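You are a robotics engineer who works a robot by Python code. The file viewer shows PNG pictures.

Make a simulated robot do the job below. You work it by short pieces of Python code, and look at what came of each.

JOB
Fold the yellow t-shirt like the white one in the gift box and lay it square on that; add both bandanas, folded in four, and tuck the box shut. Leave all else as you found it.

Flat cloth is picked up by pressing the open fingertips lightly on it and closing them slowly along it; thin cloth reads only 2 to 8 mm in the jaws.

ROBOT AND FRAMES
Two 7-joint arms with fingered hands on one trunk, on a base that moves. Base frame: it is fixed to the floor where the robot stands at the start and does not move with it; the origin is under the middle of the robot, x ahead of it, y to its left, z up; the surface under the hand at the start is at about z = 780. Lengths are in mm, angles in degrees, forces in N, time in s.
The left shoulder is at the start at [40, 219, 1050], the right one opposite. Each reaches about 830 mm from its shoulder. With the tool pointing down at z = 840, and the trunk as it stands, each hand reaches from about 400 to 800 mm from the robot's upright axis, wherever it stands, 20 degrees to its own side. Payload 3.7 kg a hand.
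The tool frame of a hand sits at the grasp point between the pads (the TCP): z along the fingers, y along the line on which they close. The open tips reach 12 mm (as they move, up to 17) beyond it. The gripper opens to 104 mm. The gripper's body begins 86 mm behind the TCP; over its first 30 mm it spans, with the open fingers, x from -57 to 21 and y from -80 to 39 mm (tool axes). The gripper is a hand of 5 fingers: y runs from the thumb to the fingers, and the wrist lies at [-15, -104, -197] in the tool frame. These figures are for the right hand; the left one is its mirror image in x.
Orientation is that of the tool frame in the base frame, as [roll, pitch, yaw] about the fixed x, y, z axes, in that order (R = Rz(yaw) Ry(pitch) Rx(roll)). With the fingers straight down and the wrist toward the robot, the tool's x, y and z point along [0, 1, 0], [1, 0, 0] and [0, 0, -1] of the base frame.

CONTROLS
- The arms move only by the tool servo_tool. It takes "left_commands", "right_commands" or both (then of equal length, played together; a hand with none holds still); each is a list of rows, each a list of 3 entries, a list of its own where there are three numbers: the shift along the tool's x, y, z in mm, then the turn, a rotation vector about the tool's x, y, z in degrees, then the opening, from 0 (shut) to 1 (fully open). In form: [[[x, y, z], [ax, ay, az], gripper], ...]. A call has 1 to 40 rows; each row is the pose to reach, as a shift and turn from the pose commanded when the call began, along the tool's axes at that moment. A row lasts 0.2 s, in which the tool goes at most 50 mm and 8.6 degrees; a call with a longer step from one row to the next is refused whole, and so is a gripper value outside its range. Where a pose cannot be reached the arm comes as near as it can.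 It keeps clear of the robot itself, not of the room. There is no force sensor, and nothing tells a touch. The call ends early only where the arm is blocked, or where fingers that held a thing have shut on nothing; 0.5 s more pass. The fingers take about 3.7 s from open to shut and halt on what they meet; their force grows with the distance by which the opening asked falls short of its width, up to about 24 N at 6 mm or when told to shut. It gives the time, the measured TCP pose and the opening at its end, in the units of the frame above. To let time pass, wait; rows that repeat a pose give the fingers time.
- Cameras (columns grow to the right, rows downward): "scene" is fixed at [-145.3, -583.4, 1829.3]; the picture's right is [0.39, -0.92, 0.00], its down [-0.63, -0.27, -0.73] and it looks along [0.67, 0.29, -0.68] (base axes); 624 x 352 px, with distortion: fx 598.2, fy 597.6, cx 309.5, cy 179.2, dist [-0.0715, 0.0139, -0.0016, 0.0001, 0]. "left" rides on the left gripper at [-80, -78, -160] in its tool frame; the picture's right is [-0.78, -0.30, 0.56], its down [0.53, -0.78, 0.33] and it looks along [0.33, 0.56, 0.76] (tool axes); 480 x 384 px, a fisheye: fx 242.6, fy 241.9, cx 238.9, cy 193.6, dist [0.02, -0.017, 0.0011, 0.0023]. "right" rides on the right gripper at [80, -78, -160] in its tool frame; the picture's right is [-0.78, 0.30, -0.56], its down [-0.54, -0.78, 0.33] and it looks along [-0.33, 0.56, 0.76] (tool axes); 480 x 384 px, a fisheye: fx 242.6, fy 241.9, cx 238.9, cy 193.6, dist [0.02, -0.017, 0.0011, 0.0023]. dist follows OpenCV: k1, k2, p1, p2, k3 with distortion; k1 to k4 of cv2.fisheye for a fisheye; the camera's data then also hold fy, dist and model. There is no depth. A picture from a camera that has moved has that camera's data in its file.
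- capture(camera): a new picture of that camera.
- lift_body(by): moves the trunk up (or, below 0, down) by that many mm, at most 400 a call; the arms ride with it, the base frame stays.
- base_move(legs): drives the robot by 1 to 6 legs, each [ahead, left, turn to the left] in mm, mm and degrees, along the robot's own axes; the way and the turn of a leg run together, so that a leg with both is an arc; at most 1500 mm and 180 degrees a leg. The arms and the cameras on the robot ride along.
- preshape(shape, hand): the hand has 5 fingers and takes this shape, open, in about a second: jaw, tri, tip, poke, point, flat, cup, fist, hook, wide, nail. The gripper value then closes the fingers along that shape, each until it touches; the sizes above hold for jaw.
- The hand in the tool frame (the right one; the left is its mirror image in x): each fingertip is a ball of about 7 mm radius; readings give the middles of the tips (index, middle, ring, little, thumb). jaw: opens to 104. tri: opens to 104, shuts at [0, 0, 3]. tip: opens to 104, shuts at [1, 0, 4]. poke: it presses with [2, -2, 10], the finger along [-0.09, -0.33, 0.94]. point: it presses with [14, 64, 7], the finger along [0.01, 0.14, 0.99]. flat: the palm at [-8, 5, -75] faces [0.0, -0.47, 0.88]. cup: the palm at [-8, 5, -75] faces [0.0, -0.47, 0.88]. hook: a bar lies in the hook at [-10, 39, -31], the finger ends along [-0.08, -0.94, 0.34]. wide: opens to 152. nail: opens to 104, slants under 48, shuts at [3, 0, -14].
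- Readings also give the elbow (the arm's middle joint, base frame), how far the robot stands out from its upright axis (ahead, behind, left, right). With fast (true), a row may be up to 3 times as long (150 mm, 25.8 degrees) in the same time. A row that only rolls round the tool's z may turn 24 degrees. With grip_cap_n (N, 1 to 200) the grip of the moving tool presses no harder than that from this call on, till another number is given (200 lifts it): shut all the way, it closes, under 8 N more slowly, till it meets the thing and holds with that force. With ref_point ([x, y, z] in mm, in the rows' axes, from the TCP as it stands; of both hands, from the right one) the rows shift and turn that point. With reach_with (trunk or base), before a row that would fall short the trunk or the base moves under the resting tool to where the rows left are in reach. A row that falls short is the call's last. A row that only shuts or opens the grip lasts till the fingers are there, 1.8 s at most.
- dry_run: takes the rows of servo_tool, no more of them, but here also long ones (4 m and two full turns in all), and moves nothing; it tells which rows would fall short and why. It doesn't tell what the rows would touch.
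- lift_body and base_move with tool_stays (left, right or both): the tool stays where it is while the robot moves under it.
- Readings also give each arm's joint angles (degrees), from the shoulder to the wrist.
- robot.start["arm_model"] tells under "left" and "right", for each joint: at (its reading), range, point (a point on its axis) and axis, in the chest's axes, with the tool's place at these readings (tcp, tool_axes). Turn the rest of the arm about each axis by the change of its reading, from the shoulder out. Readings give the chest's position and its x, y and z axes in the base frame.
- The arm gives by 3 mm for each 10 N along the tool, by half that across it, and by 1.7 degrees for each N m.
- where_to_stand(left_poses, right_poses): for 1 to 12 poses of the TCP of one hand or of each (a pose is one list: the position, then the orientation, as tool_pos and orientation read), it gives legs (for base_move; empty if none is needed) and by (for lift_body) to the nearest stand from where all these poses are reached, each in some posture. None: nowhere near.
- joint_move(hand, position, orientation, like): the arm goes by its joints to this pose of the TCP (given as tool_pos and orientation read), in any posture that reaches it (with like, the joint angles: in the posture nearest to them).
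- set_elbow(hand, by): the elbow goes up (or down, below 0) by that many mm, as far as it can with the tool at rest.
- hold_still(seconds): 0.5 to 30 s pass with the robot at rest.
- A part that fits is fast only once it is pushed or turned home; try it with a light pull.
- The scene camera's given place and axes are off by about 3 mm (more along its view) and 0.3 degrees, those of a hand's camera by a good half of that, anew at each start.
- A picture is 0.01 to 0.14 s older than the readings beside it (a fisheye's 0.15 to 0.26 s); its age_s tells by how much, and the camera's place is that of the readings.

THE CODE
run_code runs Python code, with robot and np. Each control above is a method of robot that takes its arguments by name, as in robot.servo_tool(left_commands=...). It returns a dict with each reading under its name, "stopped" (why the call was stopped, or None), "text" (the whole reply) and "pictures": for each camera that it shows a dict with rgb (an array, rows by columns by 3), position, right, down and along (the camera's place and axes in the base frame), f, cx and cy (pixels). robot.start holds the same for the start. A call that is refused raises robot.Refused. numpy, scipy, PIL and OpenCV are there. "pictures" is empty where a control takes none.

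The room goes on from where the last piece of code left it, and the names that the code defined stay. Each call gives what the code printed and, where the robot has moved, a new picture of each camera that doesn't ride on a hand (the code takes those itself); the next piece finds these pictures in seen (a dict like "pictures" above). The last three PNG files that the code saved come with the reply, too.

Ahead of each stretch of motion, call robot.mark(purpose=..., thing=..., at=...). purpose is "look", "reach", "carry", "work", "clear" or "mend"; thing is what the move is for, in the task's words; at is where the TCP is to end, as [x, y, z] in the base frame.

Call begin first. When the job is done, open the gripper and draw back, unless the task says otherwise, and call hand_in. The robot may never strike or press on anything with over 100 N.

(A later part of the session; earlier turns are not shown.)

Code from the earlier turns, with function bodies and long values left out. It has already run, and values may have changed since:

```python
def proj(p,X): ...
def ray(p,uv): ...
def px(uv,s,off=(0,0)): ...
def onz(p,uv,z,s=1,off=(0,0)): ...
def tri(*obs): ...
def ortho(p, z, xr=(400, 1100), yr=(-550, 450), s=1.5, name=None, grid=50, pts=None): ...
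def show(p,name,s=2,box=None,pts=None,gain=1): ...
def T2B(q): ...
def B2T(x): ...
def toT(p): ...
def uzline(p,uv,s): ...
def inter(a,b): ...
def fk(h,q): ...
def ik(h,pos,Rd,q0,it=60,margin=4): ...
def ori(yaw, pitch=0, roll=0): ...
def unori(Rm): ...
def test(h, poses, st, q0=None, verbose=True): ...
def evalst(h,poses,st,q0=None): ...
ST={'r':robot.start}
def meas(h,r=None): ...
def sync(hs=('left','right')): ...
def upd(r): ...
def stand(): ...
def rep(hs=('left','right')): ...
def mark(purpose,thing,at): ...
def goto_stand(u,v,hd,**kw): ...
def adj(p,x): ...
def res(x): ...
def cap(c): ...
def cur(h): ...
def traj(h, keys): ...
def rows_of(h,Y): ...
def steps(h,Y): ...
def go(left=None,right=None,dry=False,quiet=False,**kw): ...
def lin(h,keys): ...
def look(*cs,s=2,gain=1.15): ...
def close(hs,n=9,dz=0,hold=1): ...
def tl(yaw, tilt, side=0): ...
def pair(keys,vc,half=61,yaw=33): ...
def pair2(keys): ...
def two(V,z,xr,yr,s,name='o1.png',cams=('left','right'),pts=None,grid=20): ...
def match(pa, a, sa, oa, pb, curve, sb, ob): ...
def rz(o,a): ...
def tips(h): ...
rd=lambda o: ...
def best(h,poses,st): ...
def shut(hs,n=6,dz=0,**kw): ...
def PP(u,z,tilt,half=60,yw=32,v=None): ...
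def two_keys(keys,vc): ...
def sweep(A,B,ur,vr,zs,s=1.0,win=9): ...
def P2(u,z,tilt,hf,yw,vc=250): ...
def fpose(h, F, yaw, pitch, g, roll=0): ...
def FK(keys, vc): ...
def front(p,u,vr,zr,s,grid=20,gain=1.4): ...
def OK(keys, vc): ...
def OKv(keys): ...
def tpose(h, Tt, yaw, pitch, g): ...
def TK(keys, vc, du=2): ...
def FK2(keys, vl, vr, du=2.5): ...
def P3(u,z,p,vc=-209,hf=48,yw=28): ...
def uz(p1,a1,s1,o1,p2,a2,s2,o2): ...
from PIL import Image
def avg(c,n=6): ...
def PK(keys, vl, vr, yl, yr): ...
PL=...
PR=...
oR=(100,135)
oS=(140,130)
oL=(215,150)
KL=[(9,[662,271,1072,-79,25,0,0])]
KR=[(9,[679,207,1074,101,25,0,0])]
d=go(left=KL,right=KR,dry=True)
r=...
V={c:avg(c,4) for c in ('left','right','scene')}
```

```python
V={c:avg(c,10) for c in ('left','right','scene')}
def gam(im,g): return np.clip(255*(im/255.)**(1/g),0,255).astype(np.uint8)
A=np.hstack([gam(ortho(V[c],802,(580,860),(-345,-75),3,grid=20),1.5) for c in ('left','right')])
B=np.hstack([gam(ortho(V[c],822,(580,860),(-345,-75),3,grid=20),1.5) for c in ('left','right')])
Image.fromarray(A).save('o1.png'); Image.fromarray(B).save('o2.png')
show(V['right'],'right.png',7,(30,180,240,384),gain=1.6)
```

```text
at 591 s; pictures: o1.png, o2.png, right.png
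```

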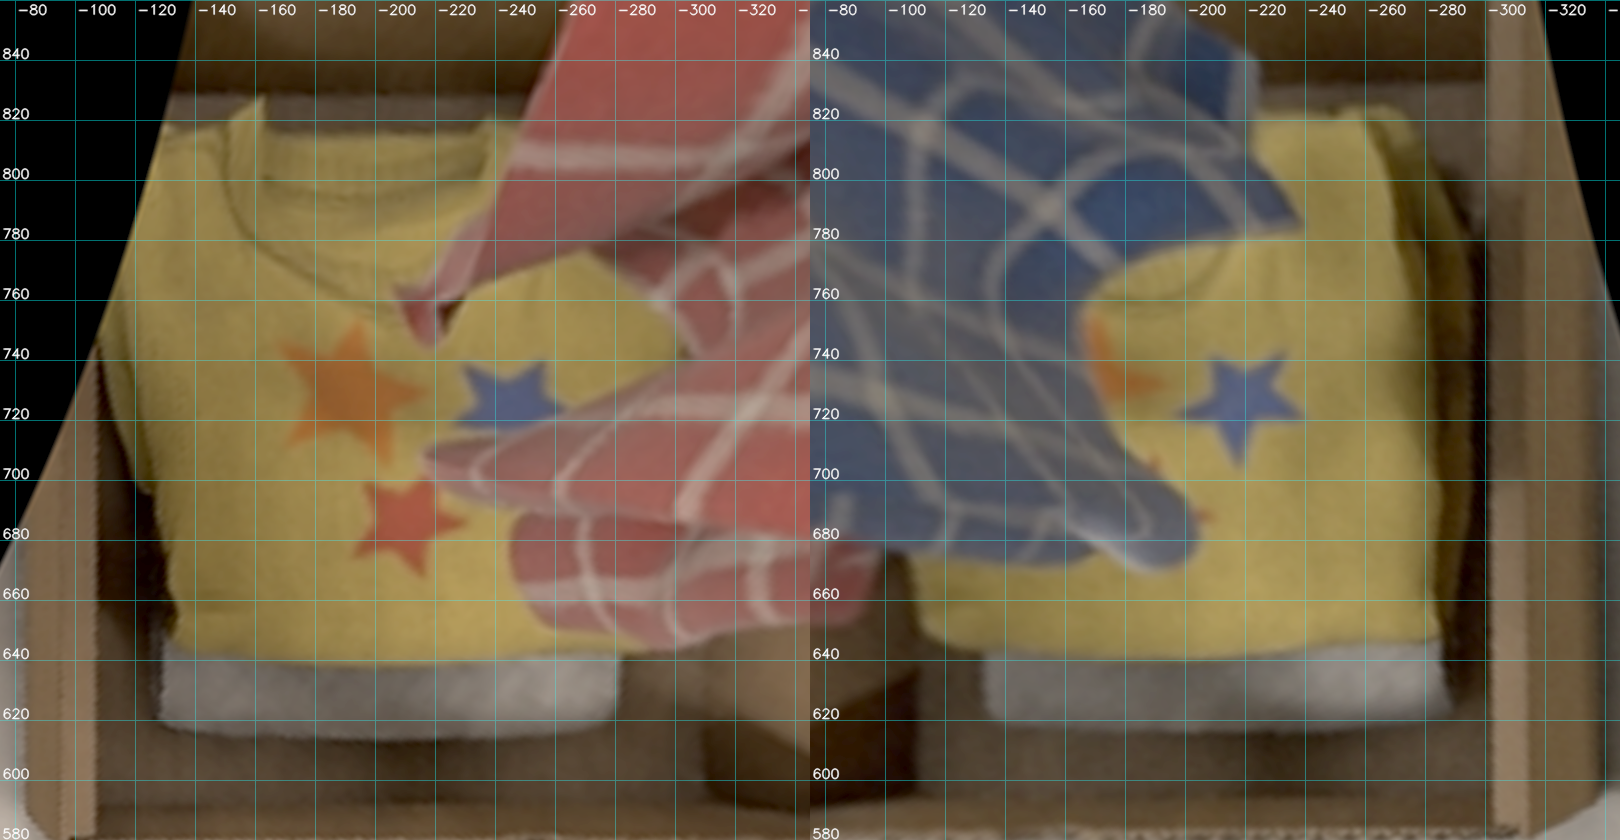

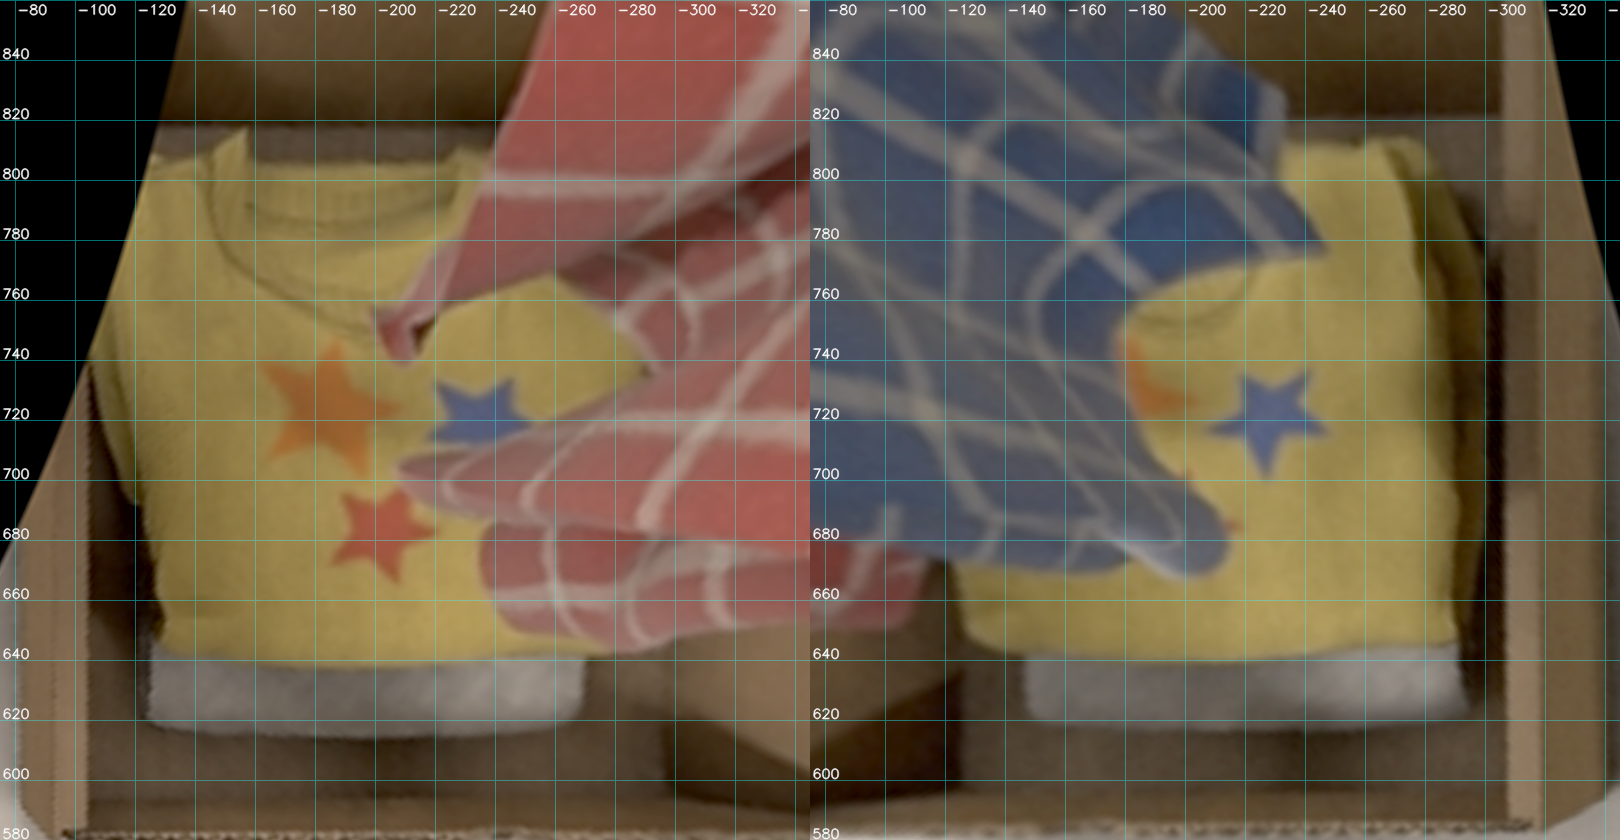

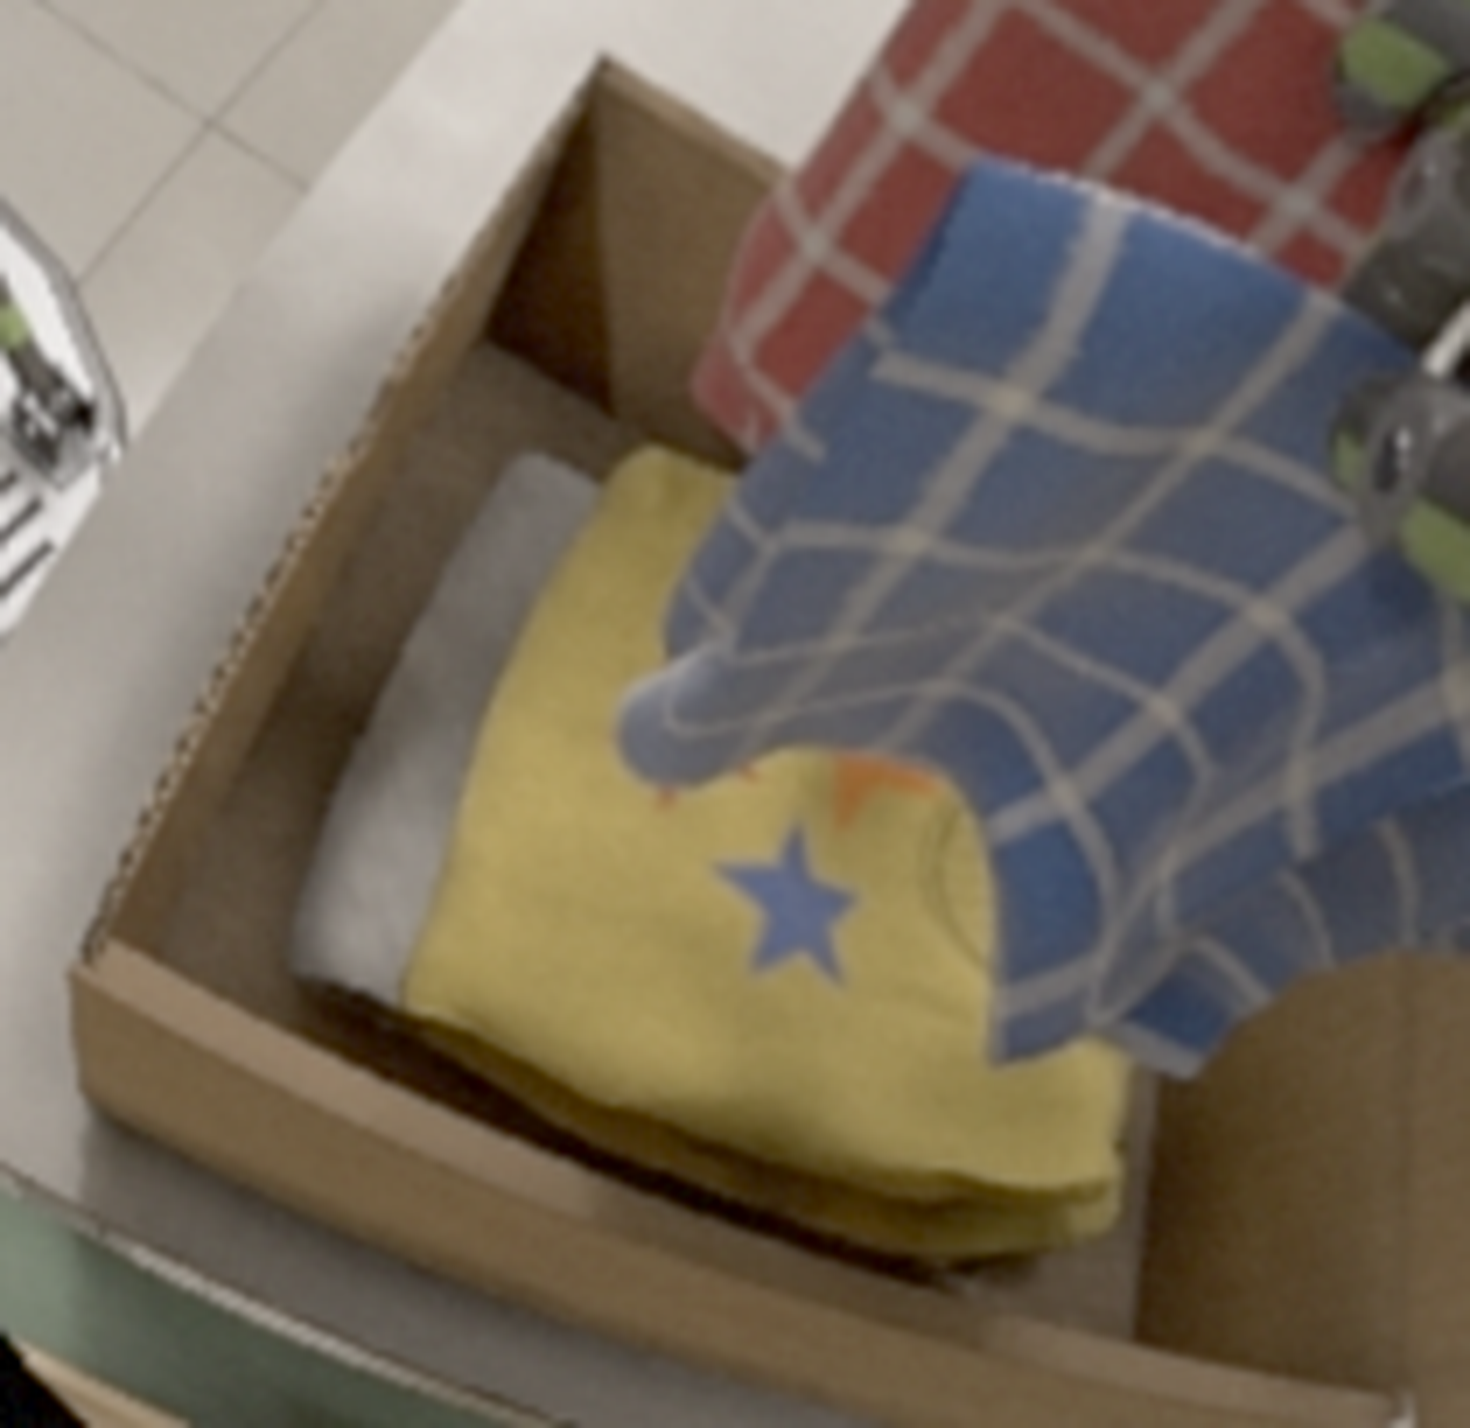

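```python
KL=[(4,[709,-168,1030,-90,25,0,0]),(7,[711,-135,997,-90,25,0,0]),(13,[712,-54,976,-90,25,0,0])]
KR=[(4,[713,-235,1034,90,24,0,0]),(7,[715,-205,1005,90,19,0,0]),(13,[716,-130,990,90,12,0,0])]
d=go(left=KL,right=KR,dry=True)
assert 'every row is in reach' in d['text']
mark('carry','both bandanas',(716,-130,990))
r=go(left=KL,right=KR)
V={c:avg(c,5) for c in ('left','right','scene')}
show(V['left'],'left.png',2,gain=1.3); show(V['right'],'right.png',4,(0,100,320,384),gain=1.5); show(V['scene'],'scene_z.png',7,(240,90,450,320),gain=1.2)
```

```text
{'left': (np.float64(17.7), np.float64(0.4)), 'right': (np.float64(16.2), np.float64(2.0))}
every row is in reach
left fingertips at the last pose, as now bent (base frame): [[682.0, -193.0, 978.0], [699.0, -195.0, 978.0], [716.0, -195.0, 978.0], [732.0, -194.0, 991.0], [690.0, -179.0, 975.0]]
right fingertips at the last pose, as now bent (base frame): [[676.0, -247.0, 988.0], [693.0, -250.0, 988.0], [709.0, -258.0, 990.0], [723.0, -262.0, 1003.0], [678.0, -262.0, 988.0]]
t 594.3 stopped None stand [ 201.9  -57.   -12.2 1150. ]
  left [712.6 -54.3 976.2] [-90.   25.   -0.2] w 8.2 | meas-cmd [ 0.6 -0.3  0.2] q [ 84  54 -88  95 137 -44 -61] elb [ 533.  345. 1129.]
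  right [ 715.7 -129.6  989.9] [90.1 12.  -0.1] w 4.3 | meas-cmd [-0.3  0.4 -0.1] q [ 88  18 -84  66 128 -67 -62] elb [ 477. -425. 1143.]
  wall 29s
at 595 s; pictures: scene, left.png, right.png, scene_z.png
```

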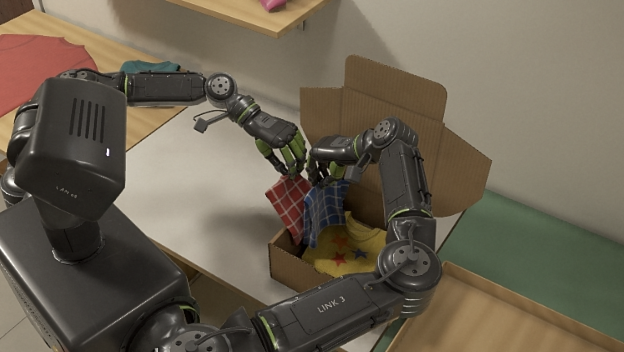

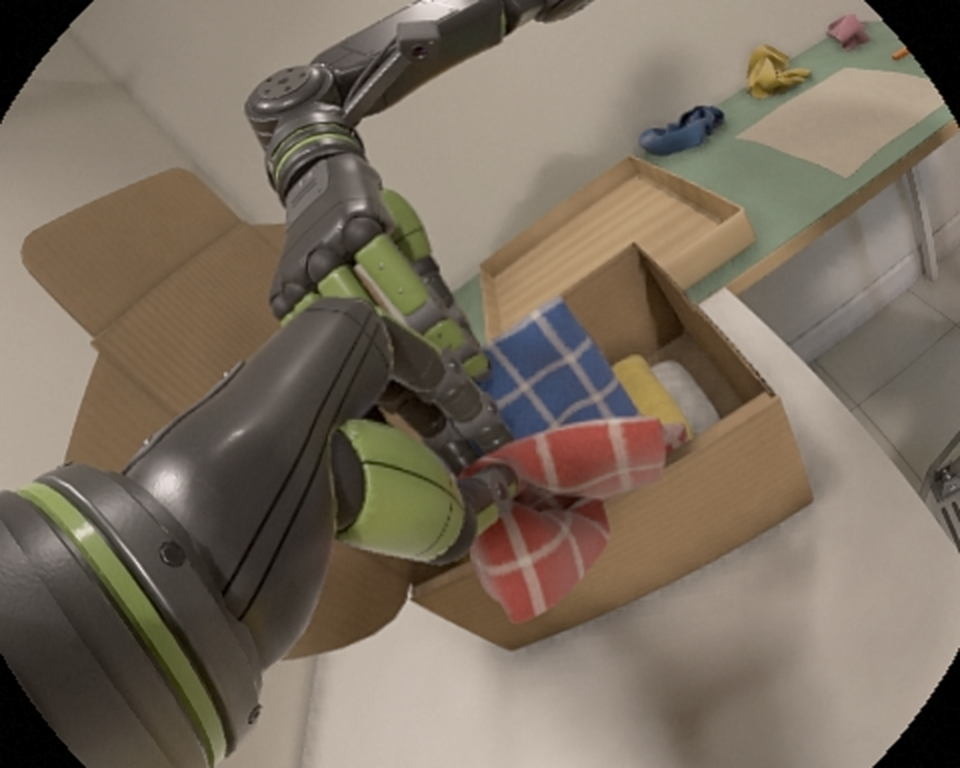

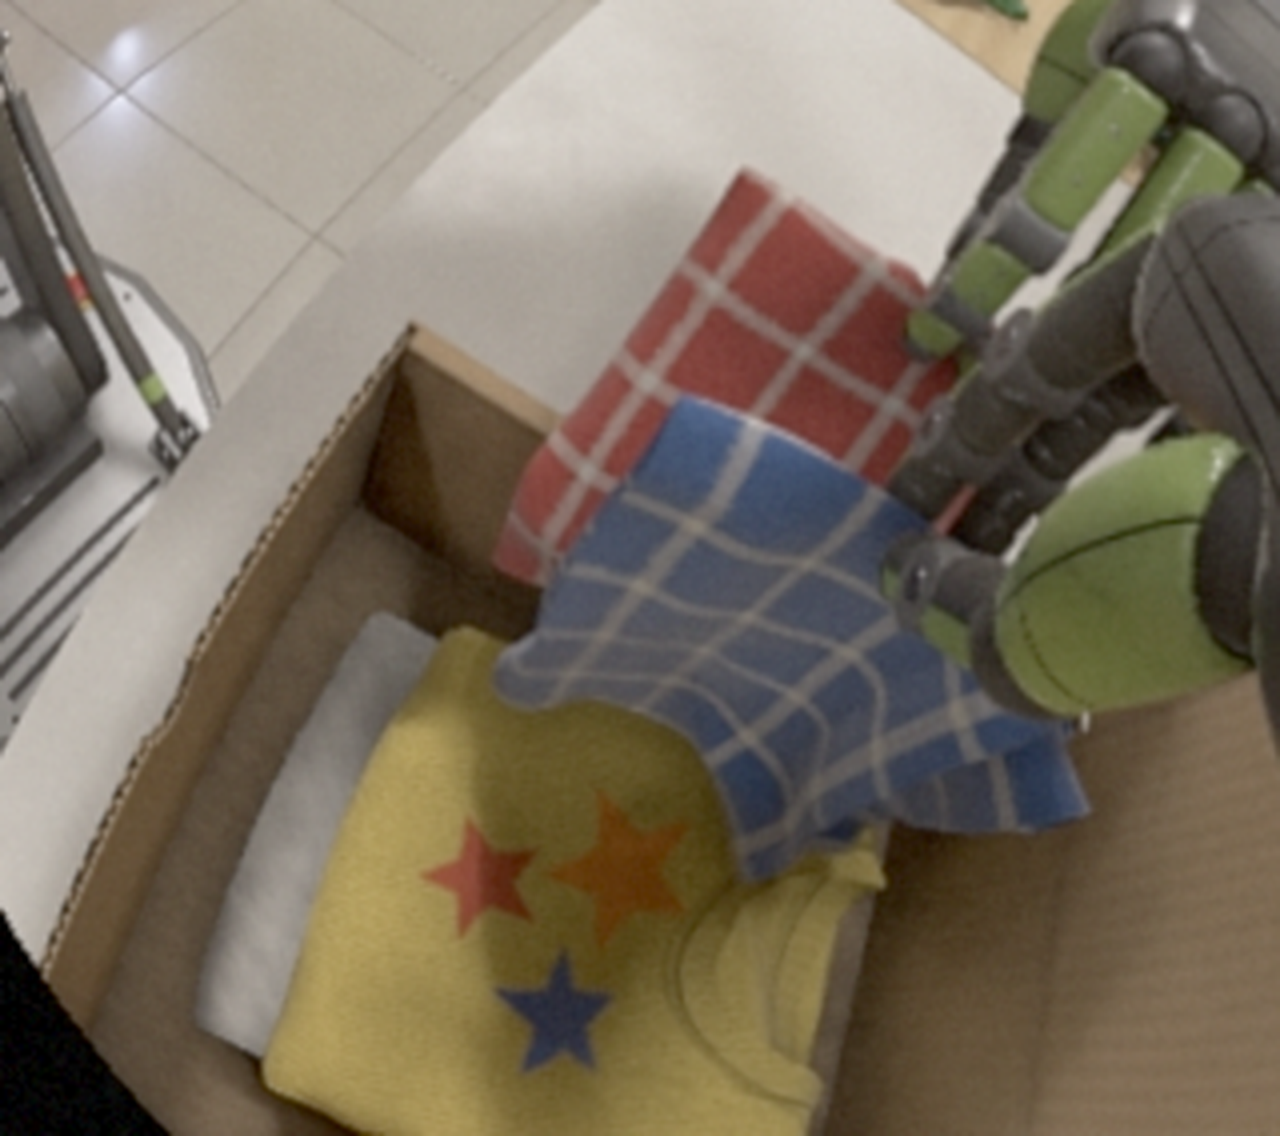

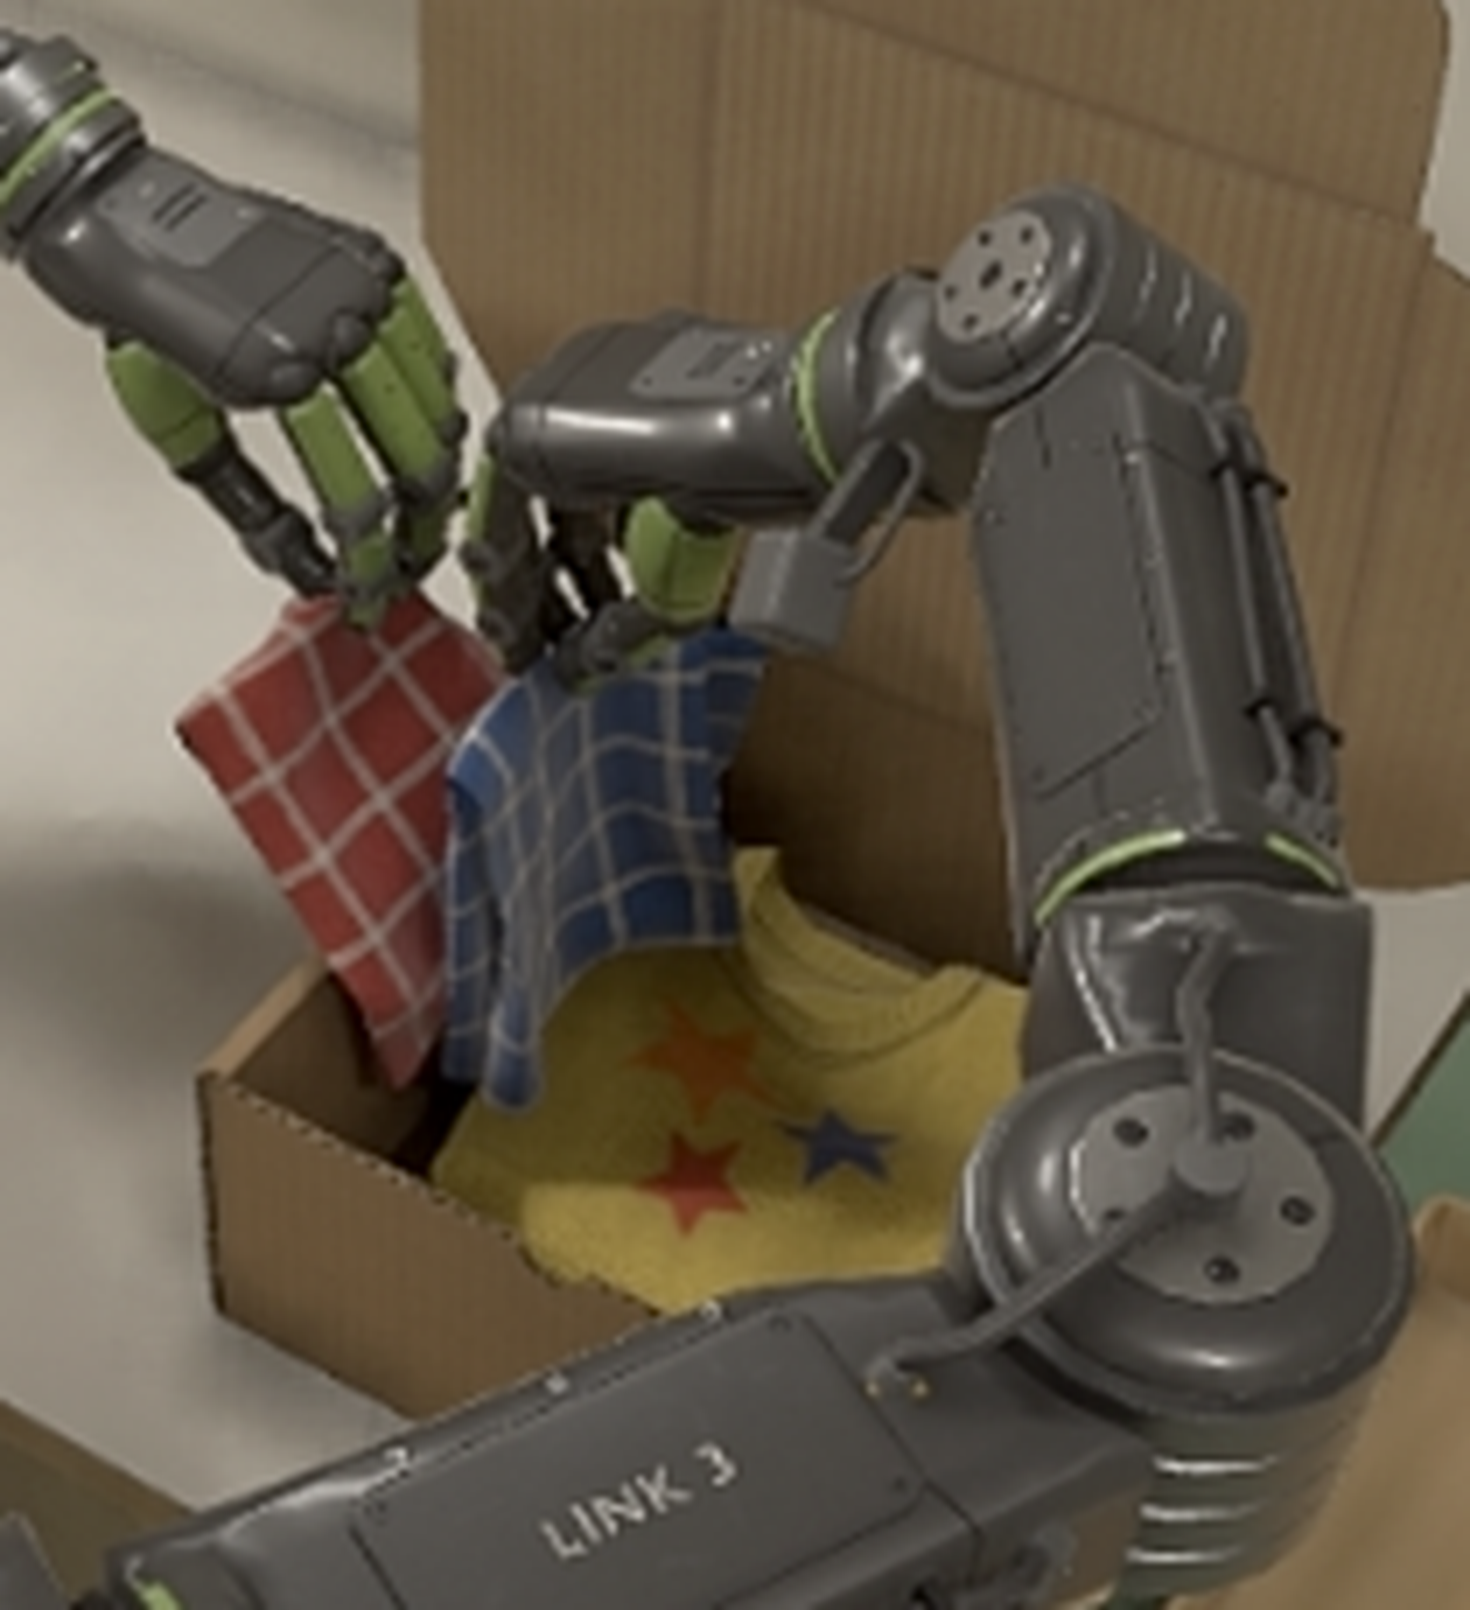

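```python
KR=[(3,[716,-134,970,90,9,0,0]),(6,[716,-161,939,90,5,0,0]),(10,[716,-211,890,90,1,0,0]),(13,[716,-246,858,90,-2,0,0]),(16,[716,-262,841,90,-3,0,0])]
KL=[(3,[712,-58,977,-90,25,0,0]),(6,[712,-78,979,-90,20,0,0]),(10,[712,-104,981,-90,8,0,0]),(16,[712,-116,980,-90,-2,0,0])]
d=go(left=KL,right=KR,dry=True)
assert 'every row is in reach' in d['text']
mark('carry','blue bandana',(716,-262,841))
r=go(left=KL,right=KR)
V={c:avg(c,5) for c in ('left','right','scene')}
show(V['left'],'left.png',4,(160,60,480,384),gain=1.3); show(V['right'],'right.png',4,(60,0,380,330),gain=1.5); show(V['scene'],'scene_z.png',7,(240,90,450,320),gain=1.2)
```

```text
{'left': (np.float64(7.7), np.float64(3.3)), 'right': (np.float64(18.3), np.float64(1.4))}
every row is in reach
left fingertips at the last pose, as now bent (base frame): [[671.0, -254.0, 977.0], [688.0, -256.0, 977.0], [705.0, -256.0, 979.0], [719.0, -261.0, 992.0], [679.0, -240.0, 980.0]]
right fingertips at the last pose, as now bent (base frame): [[652.0, -378.0, 837.0], [669.0, -381.0, 837.0], [685.0, -388.0, 840.0], [700.0, -389.0, 853.0], [654.0, -392.0, 841.0]]
t 599.1 stopped None stand [ 201.9  -57.   -12.2 1150. ]
  left [ 712.4 -116.3  980.4] [-90.1  -2.    0.1] w 8.2 | meas-cmd [ 0.4 -0.3  0.4] q [ 103   32 -104   87  119  -53  -32] elb [ 585.  239. 1210.]
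  right [ 715.7 -261.1  841. ] [90.1 -3.1 -0.2] w 4.0 | meas-cmd [-0.3  0.9  0. ] q [ 80  24 -93  60 119 -68 -76] elb [ 456. -453. 1100.]
  wall 69s
at 599 s; pictures: scene, left.png, right.png, scene_z.png
```

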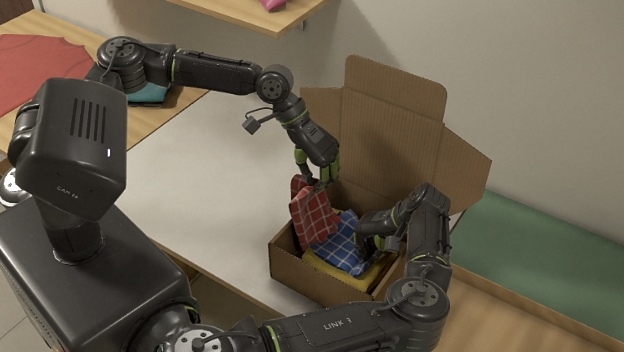

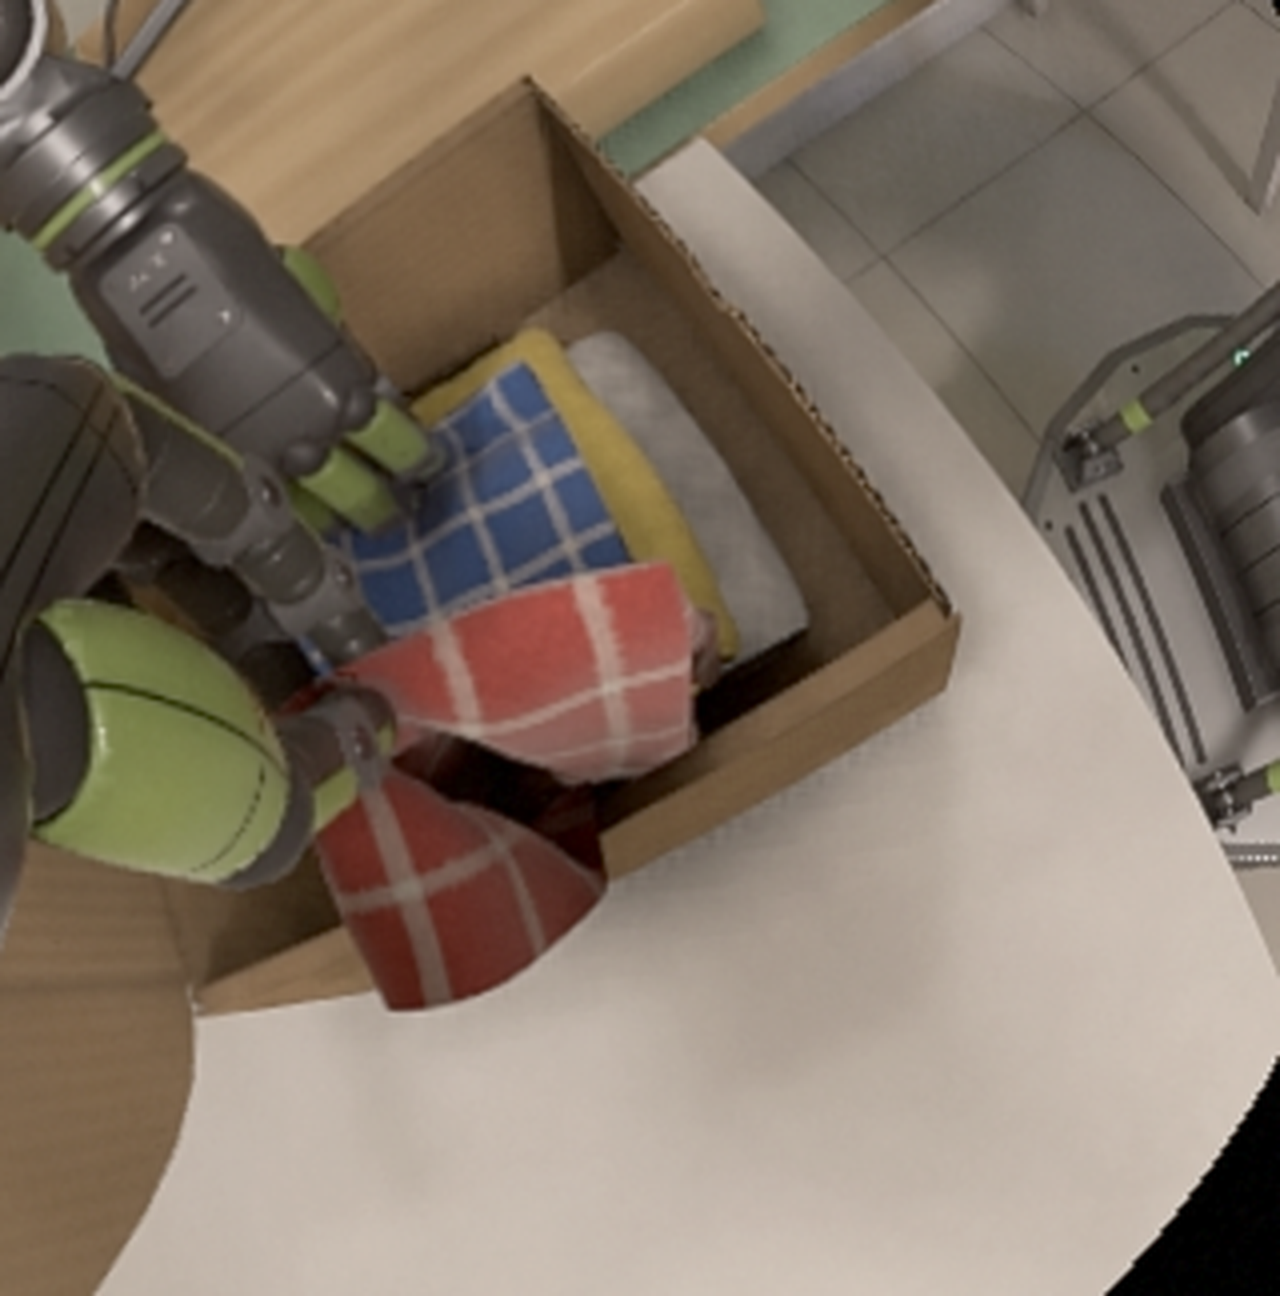

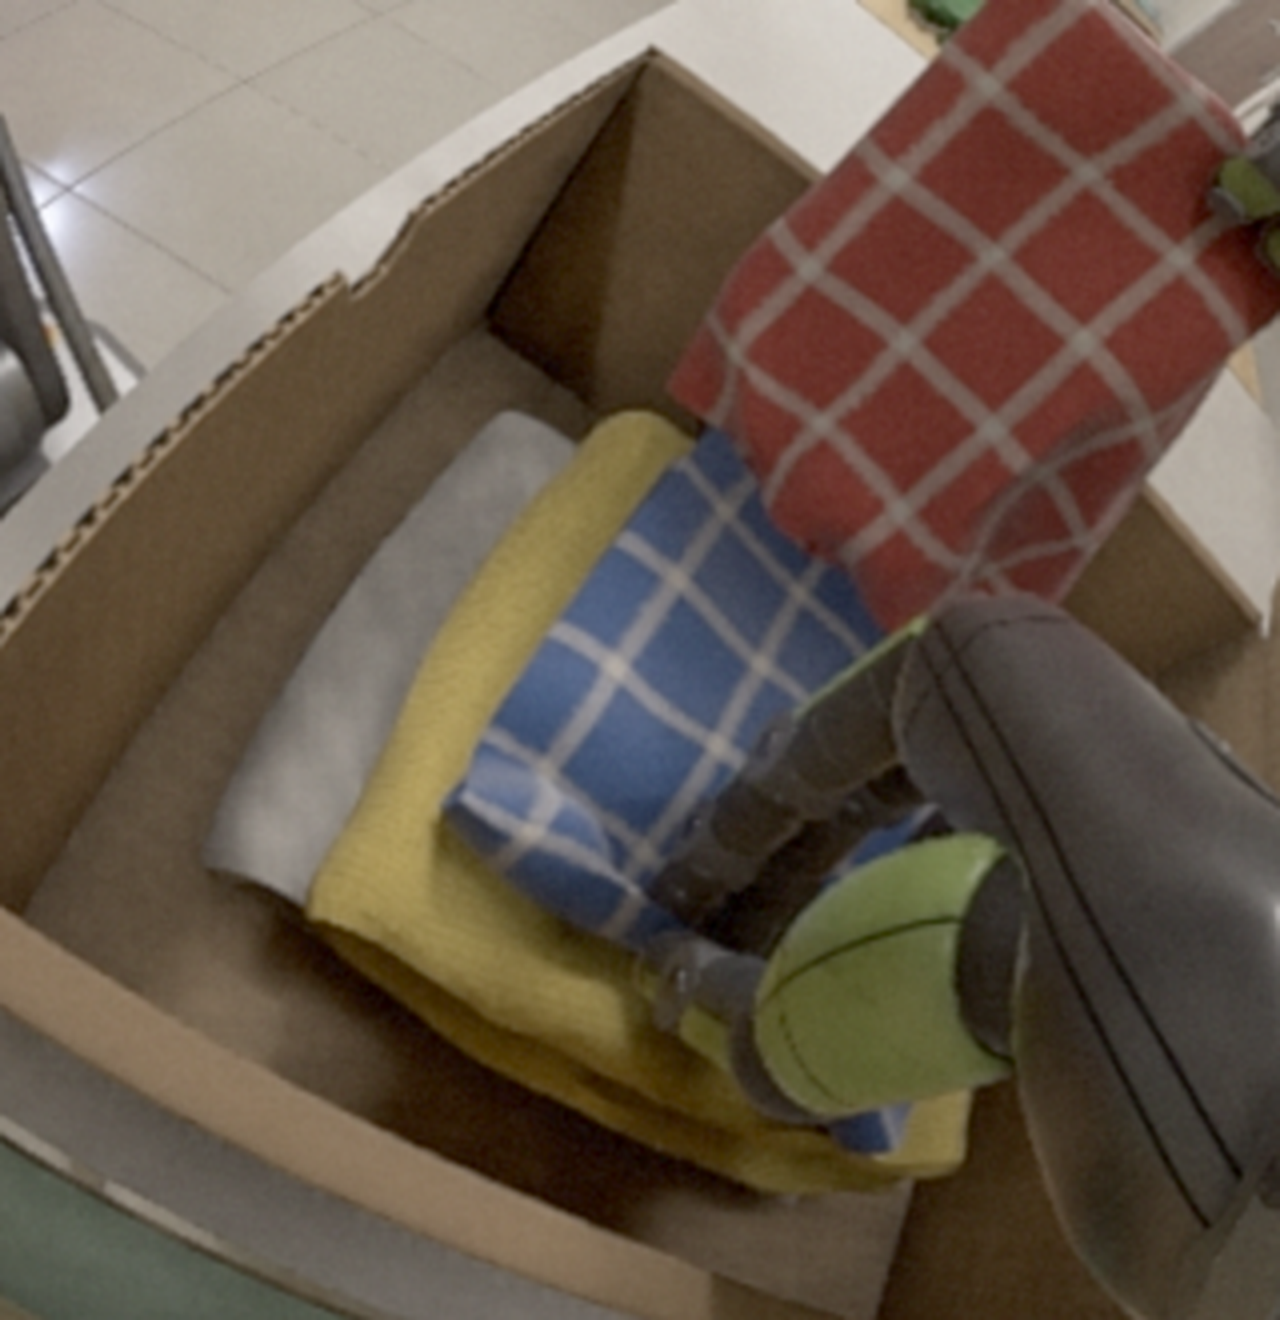

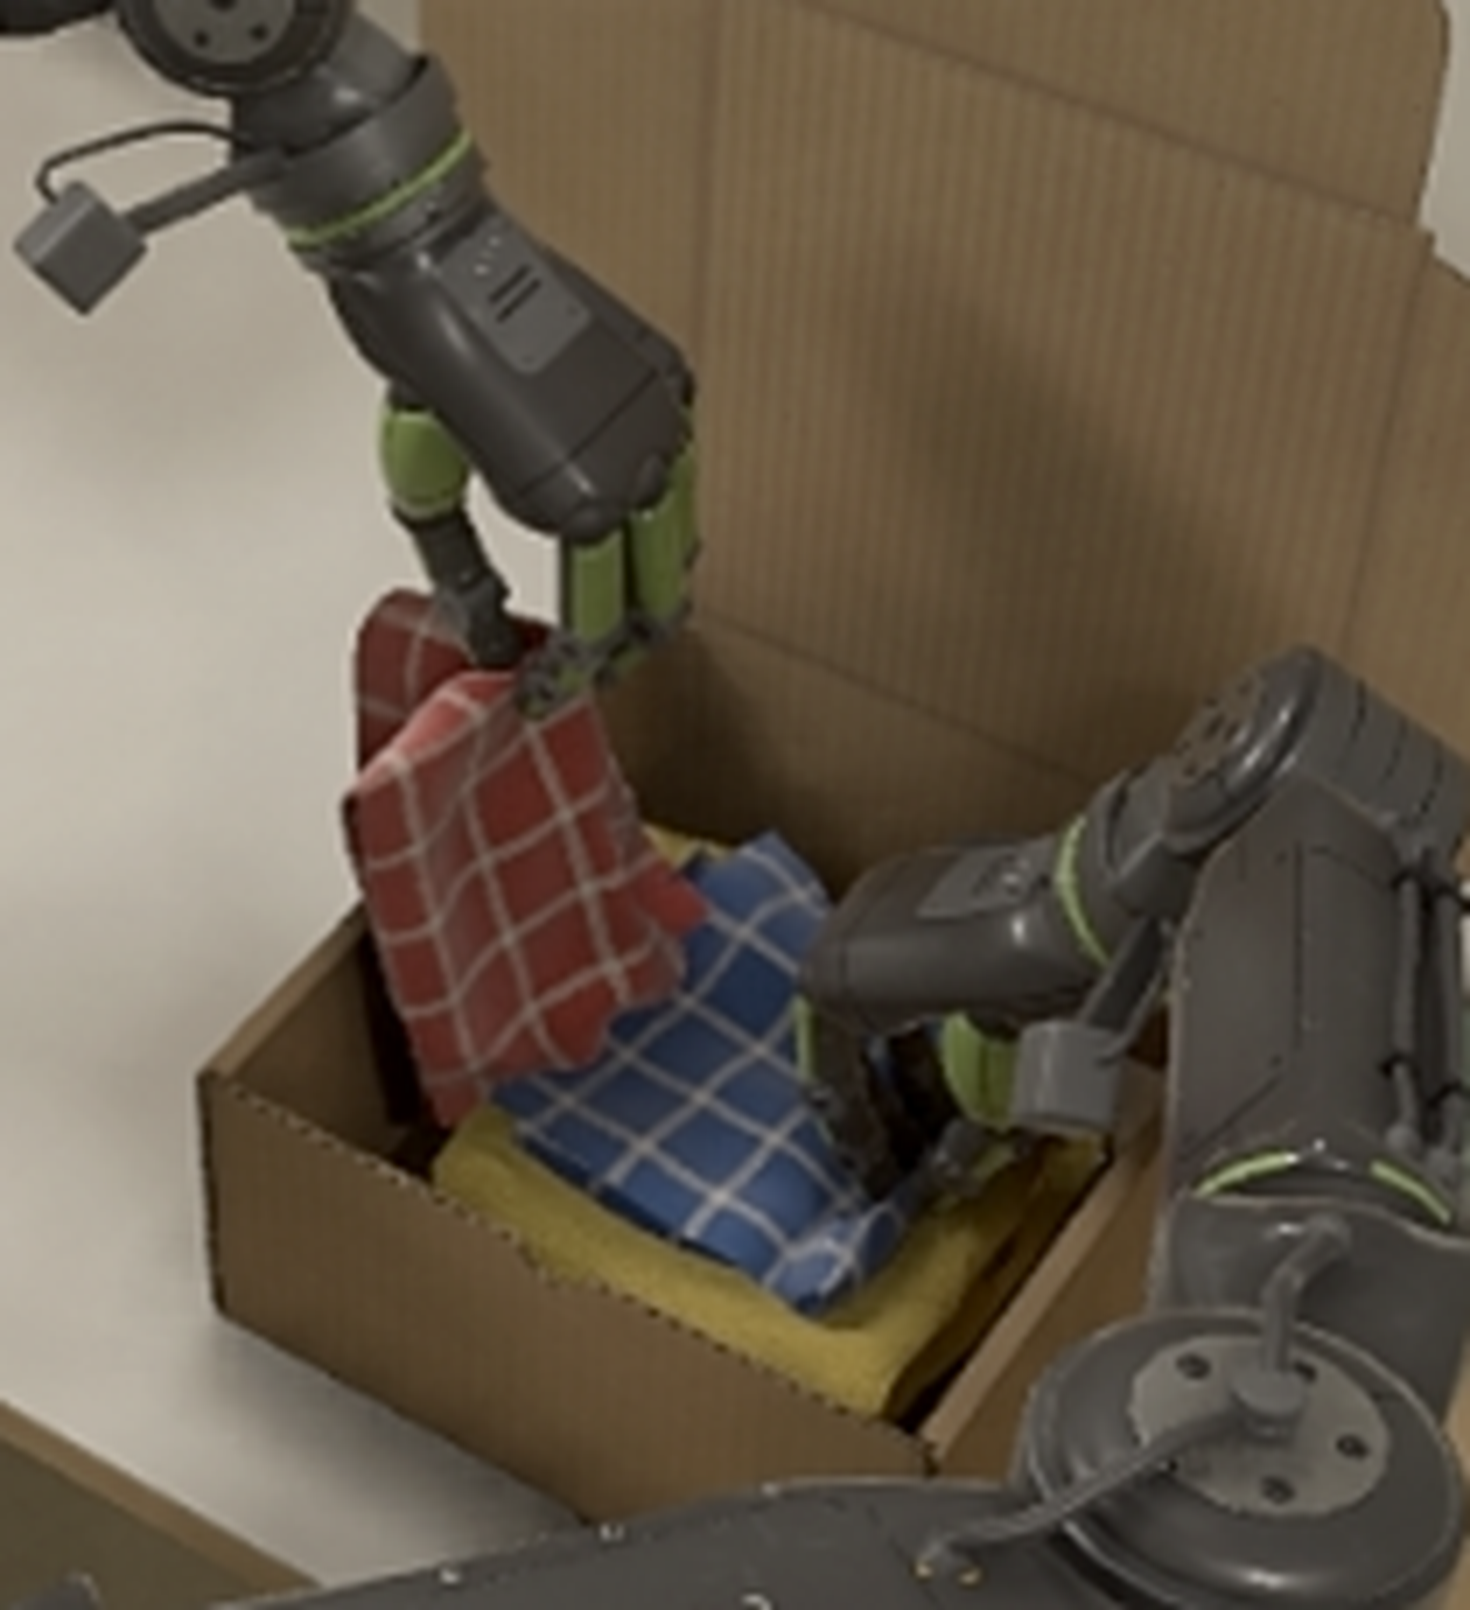

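```python
V={c:avg(c,10) for c in ('left','right','scene')}
oL=(160,60);oS=(240,90);oR=(60,0)
print('far crest',tri((V['left'],(392,1003),4,oL),(V['scene'],(385,592),7,oS)))
print('near crest',tri((V['left'],(670,565),4,oL),(V['scene'],(345,800),7,oS)))
show(V['left'],'left.png',10,(215,185,355,325),gain=1.7); show(V['right'],'right.png',7,(210,0,420,200),gain=1.6); show(V['scene'],'scene_z.png',16,(280,165,360,265),gain=1.6)
```

```text
far crest (array([729.8, -60.2, 967.2]), [0.2, 0.2])
near crest (array([ 641.2, -107.3,  978.2]), [0.1, 0.1])
at 599 s; pictures: left.png, right.png, scene_z.png
```

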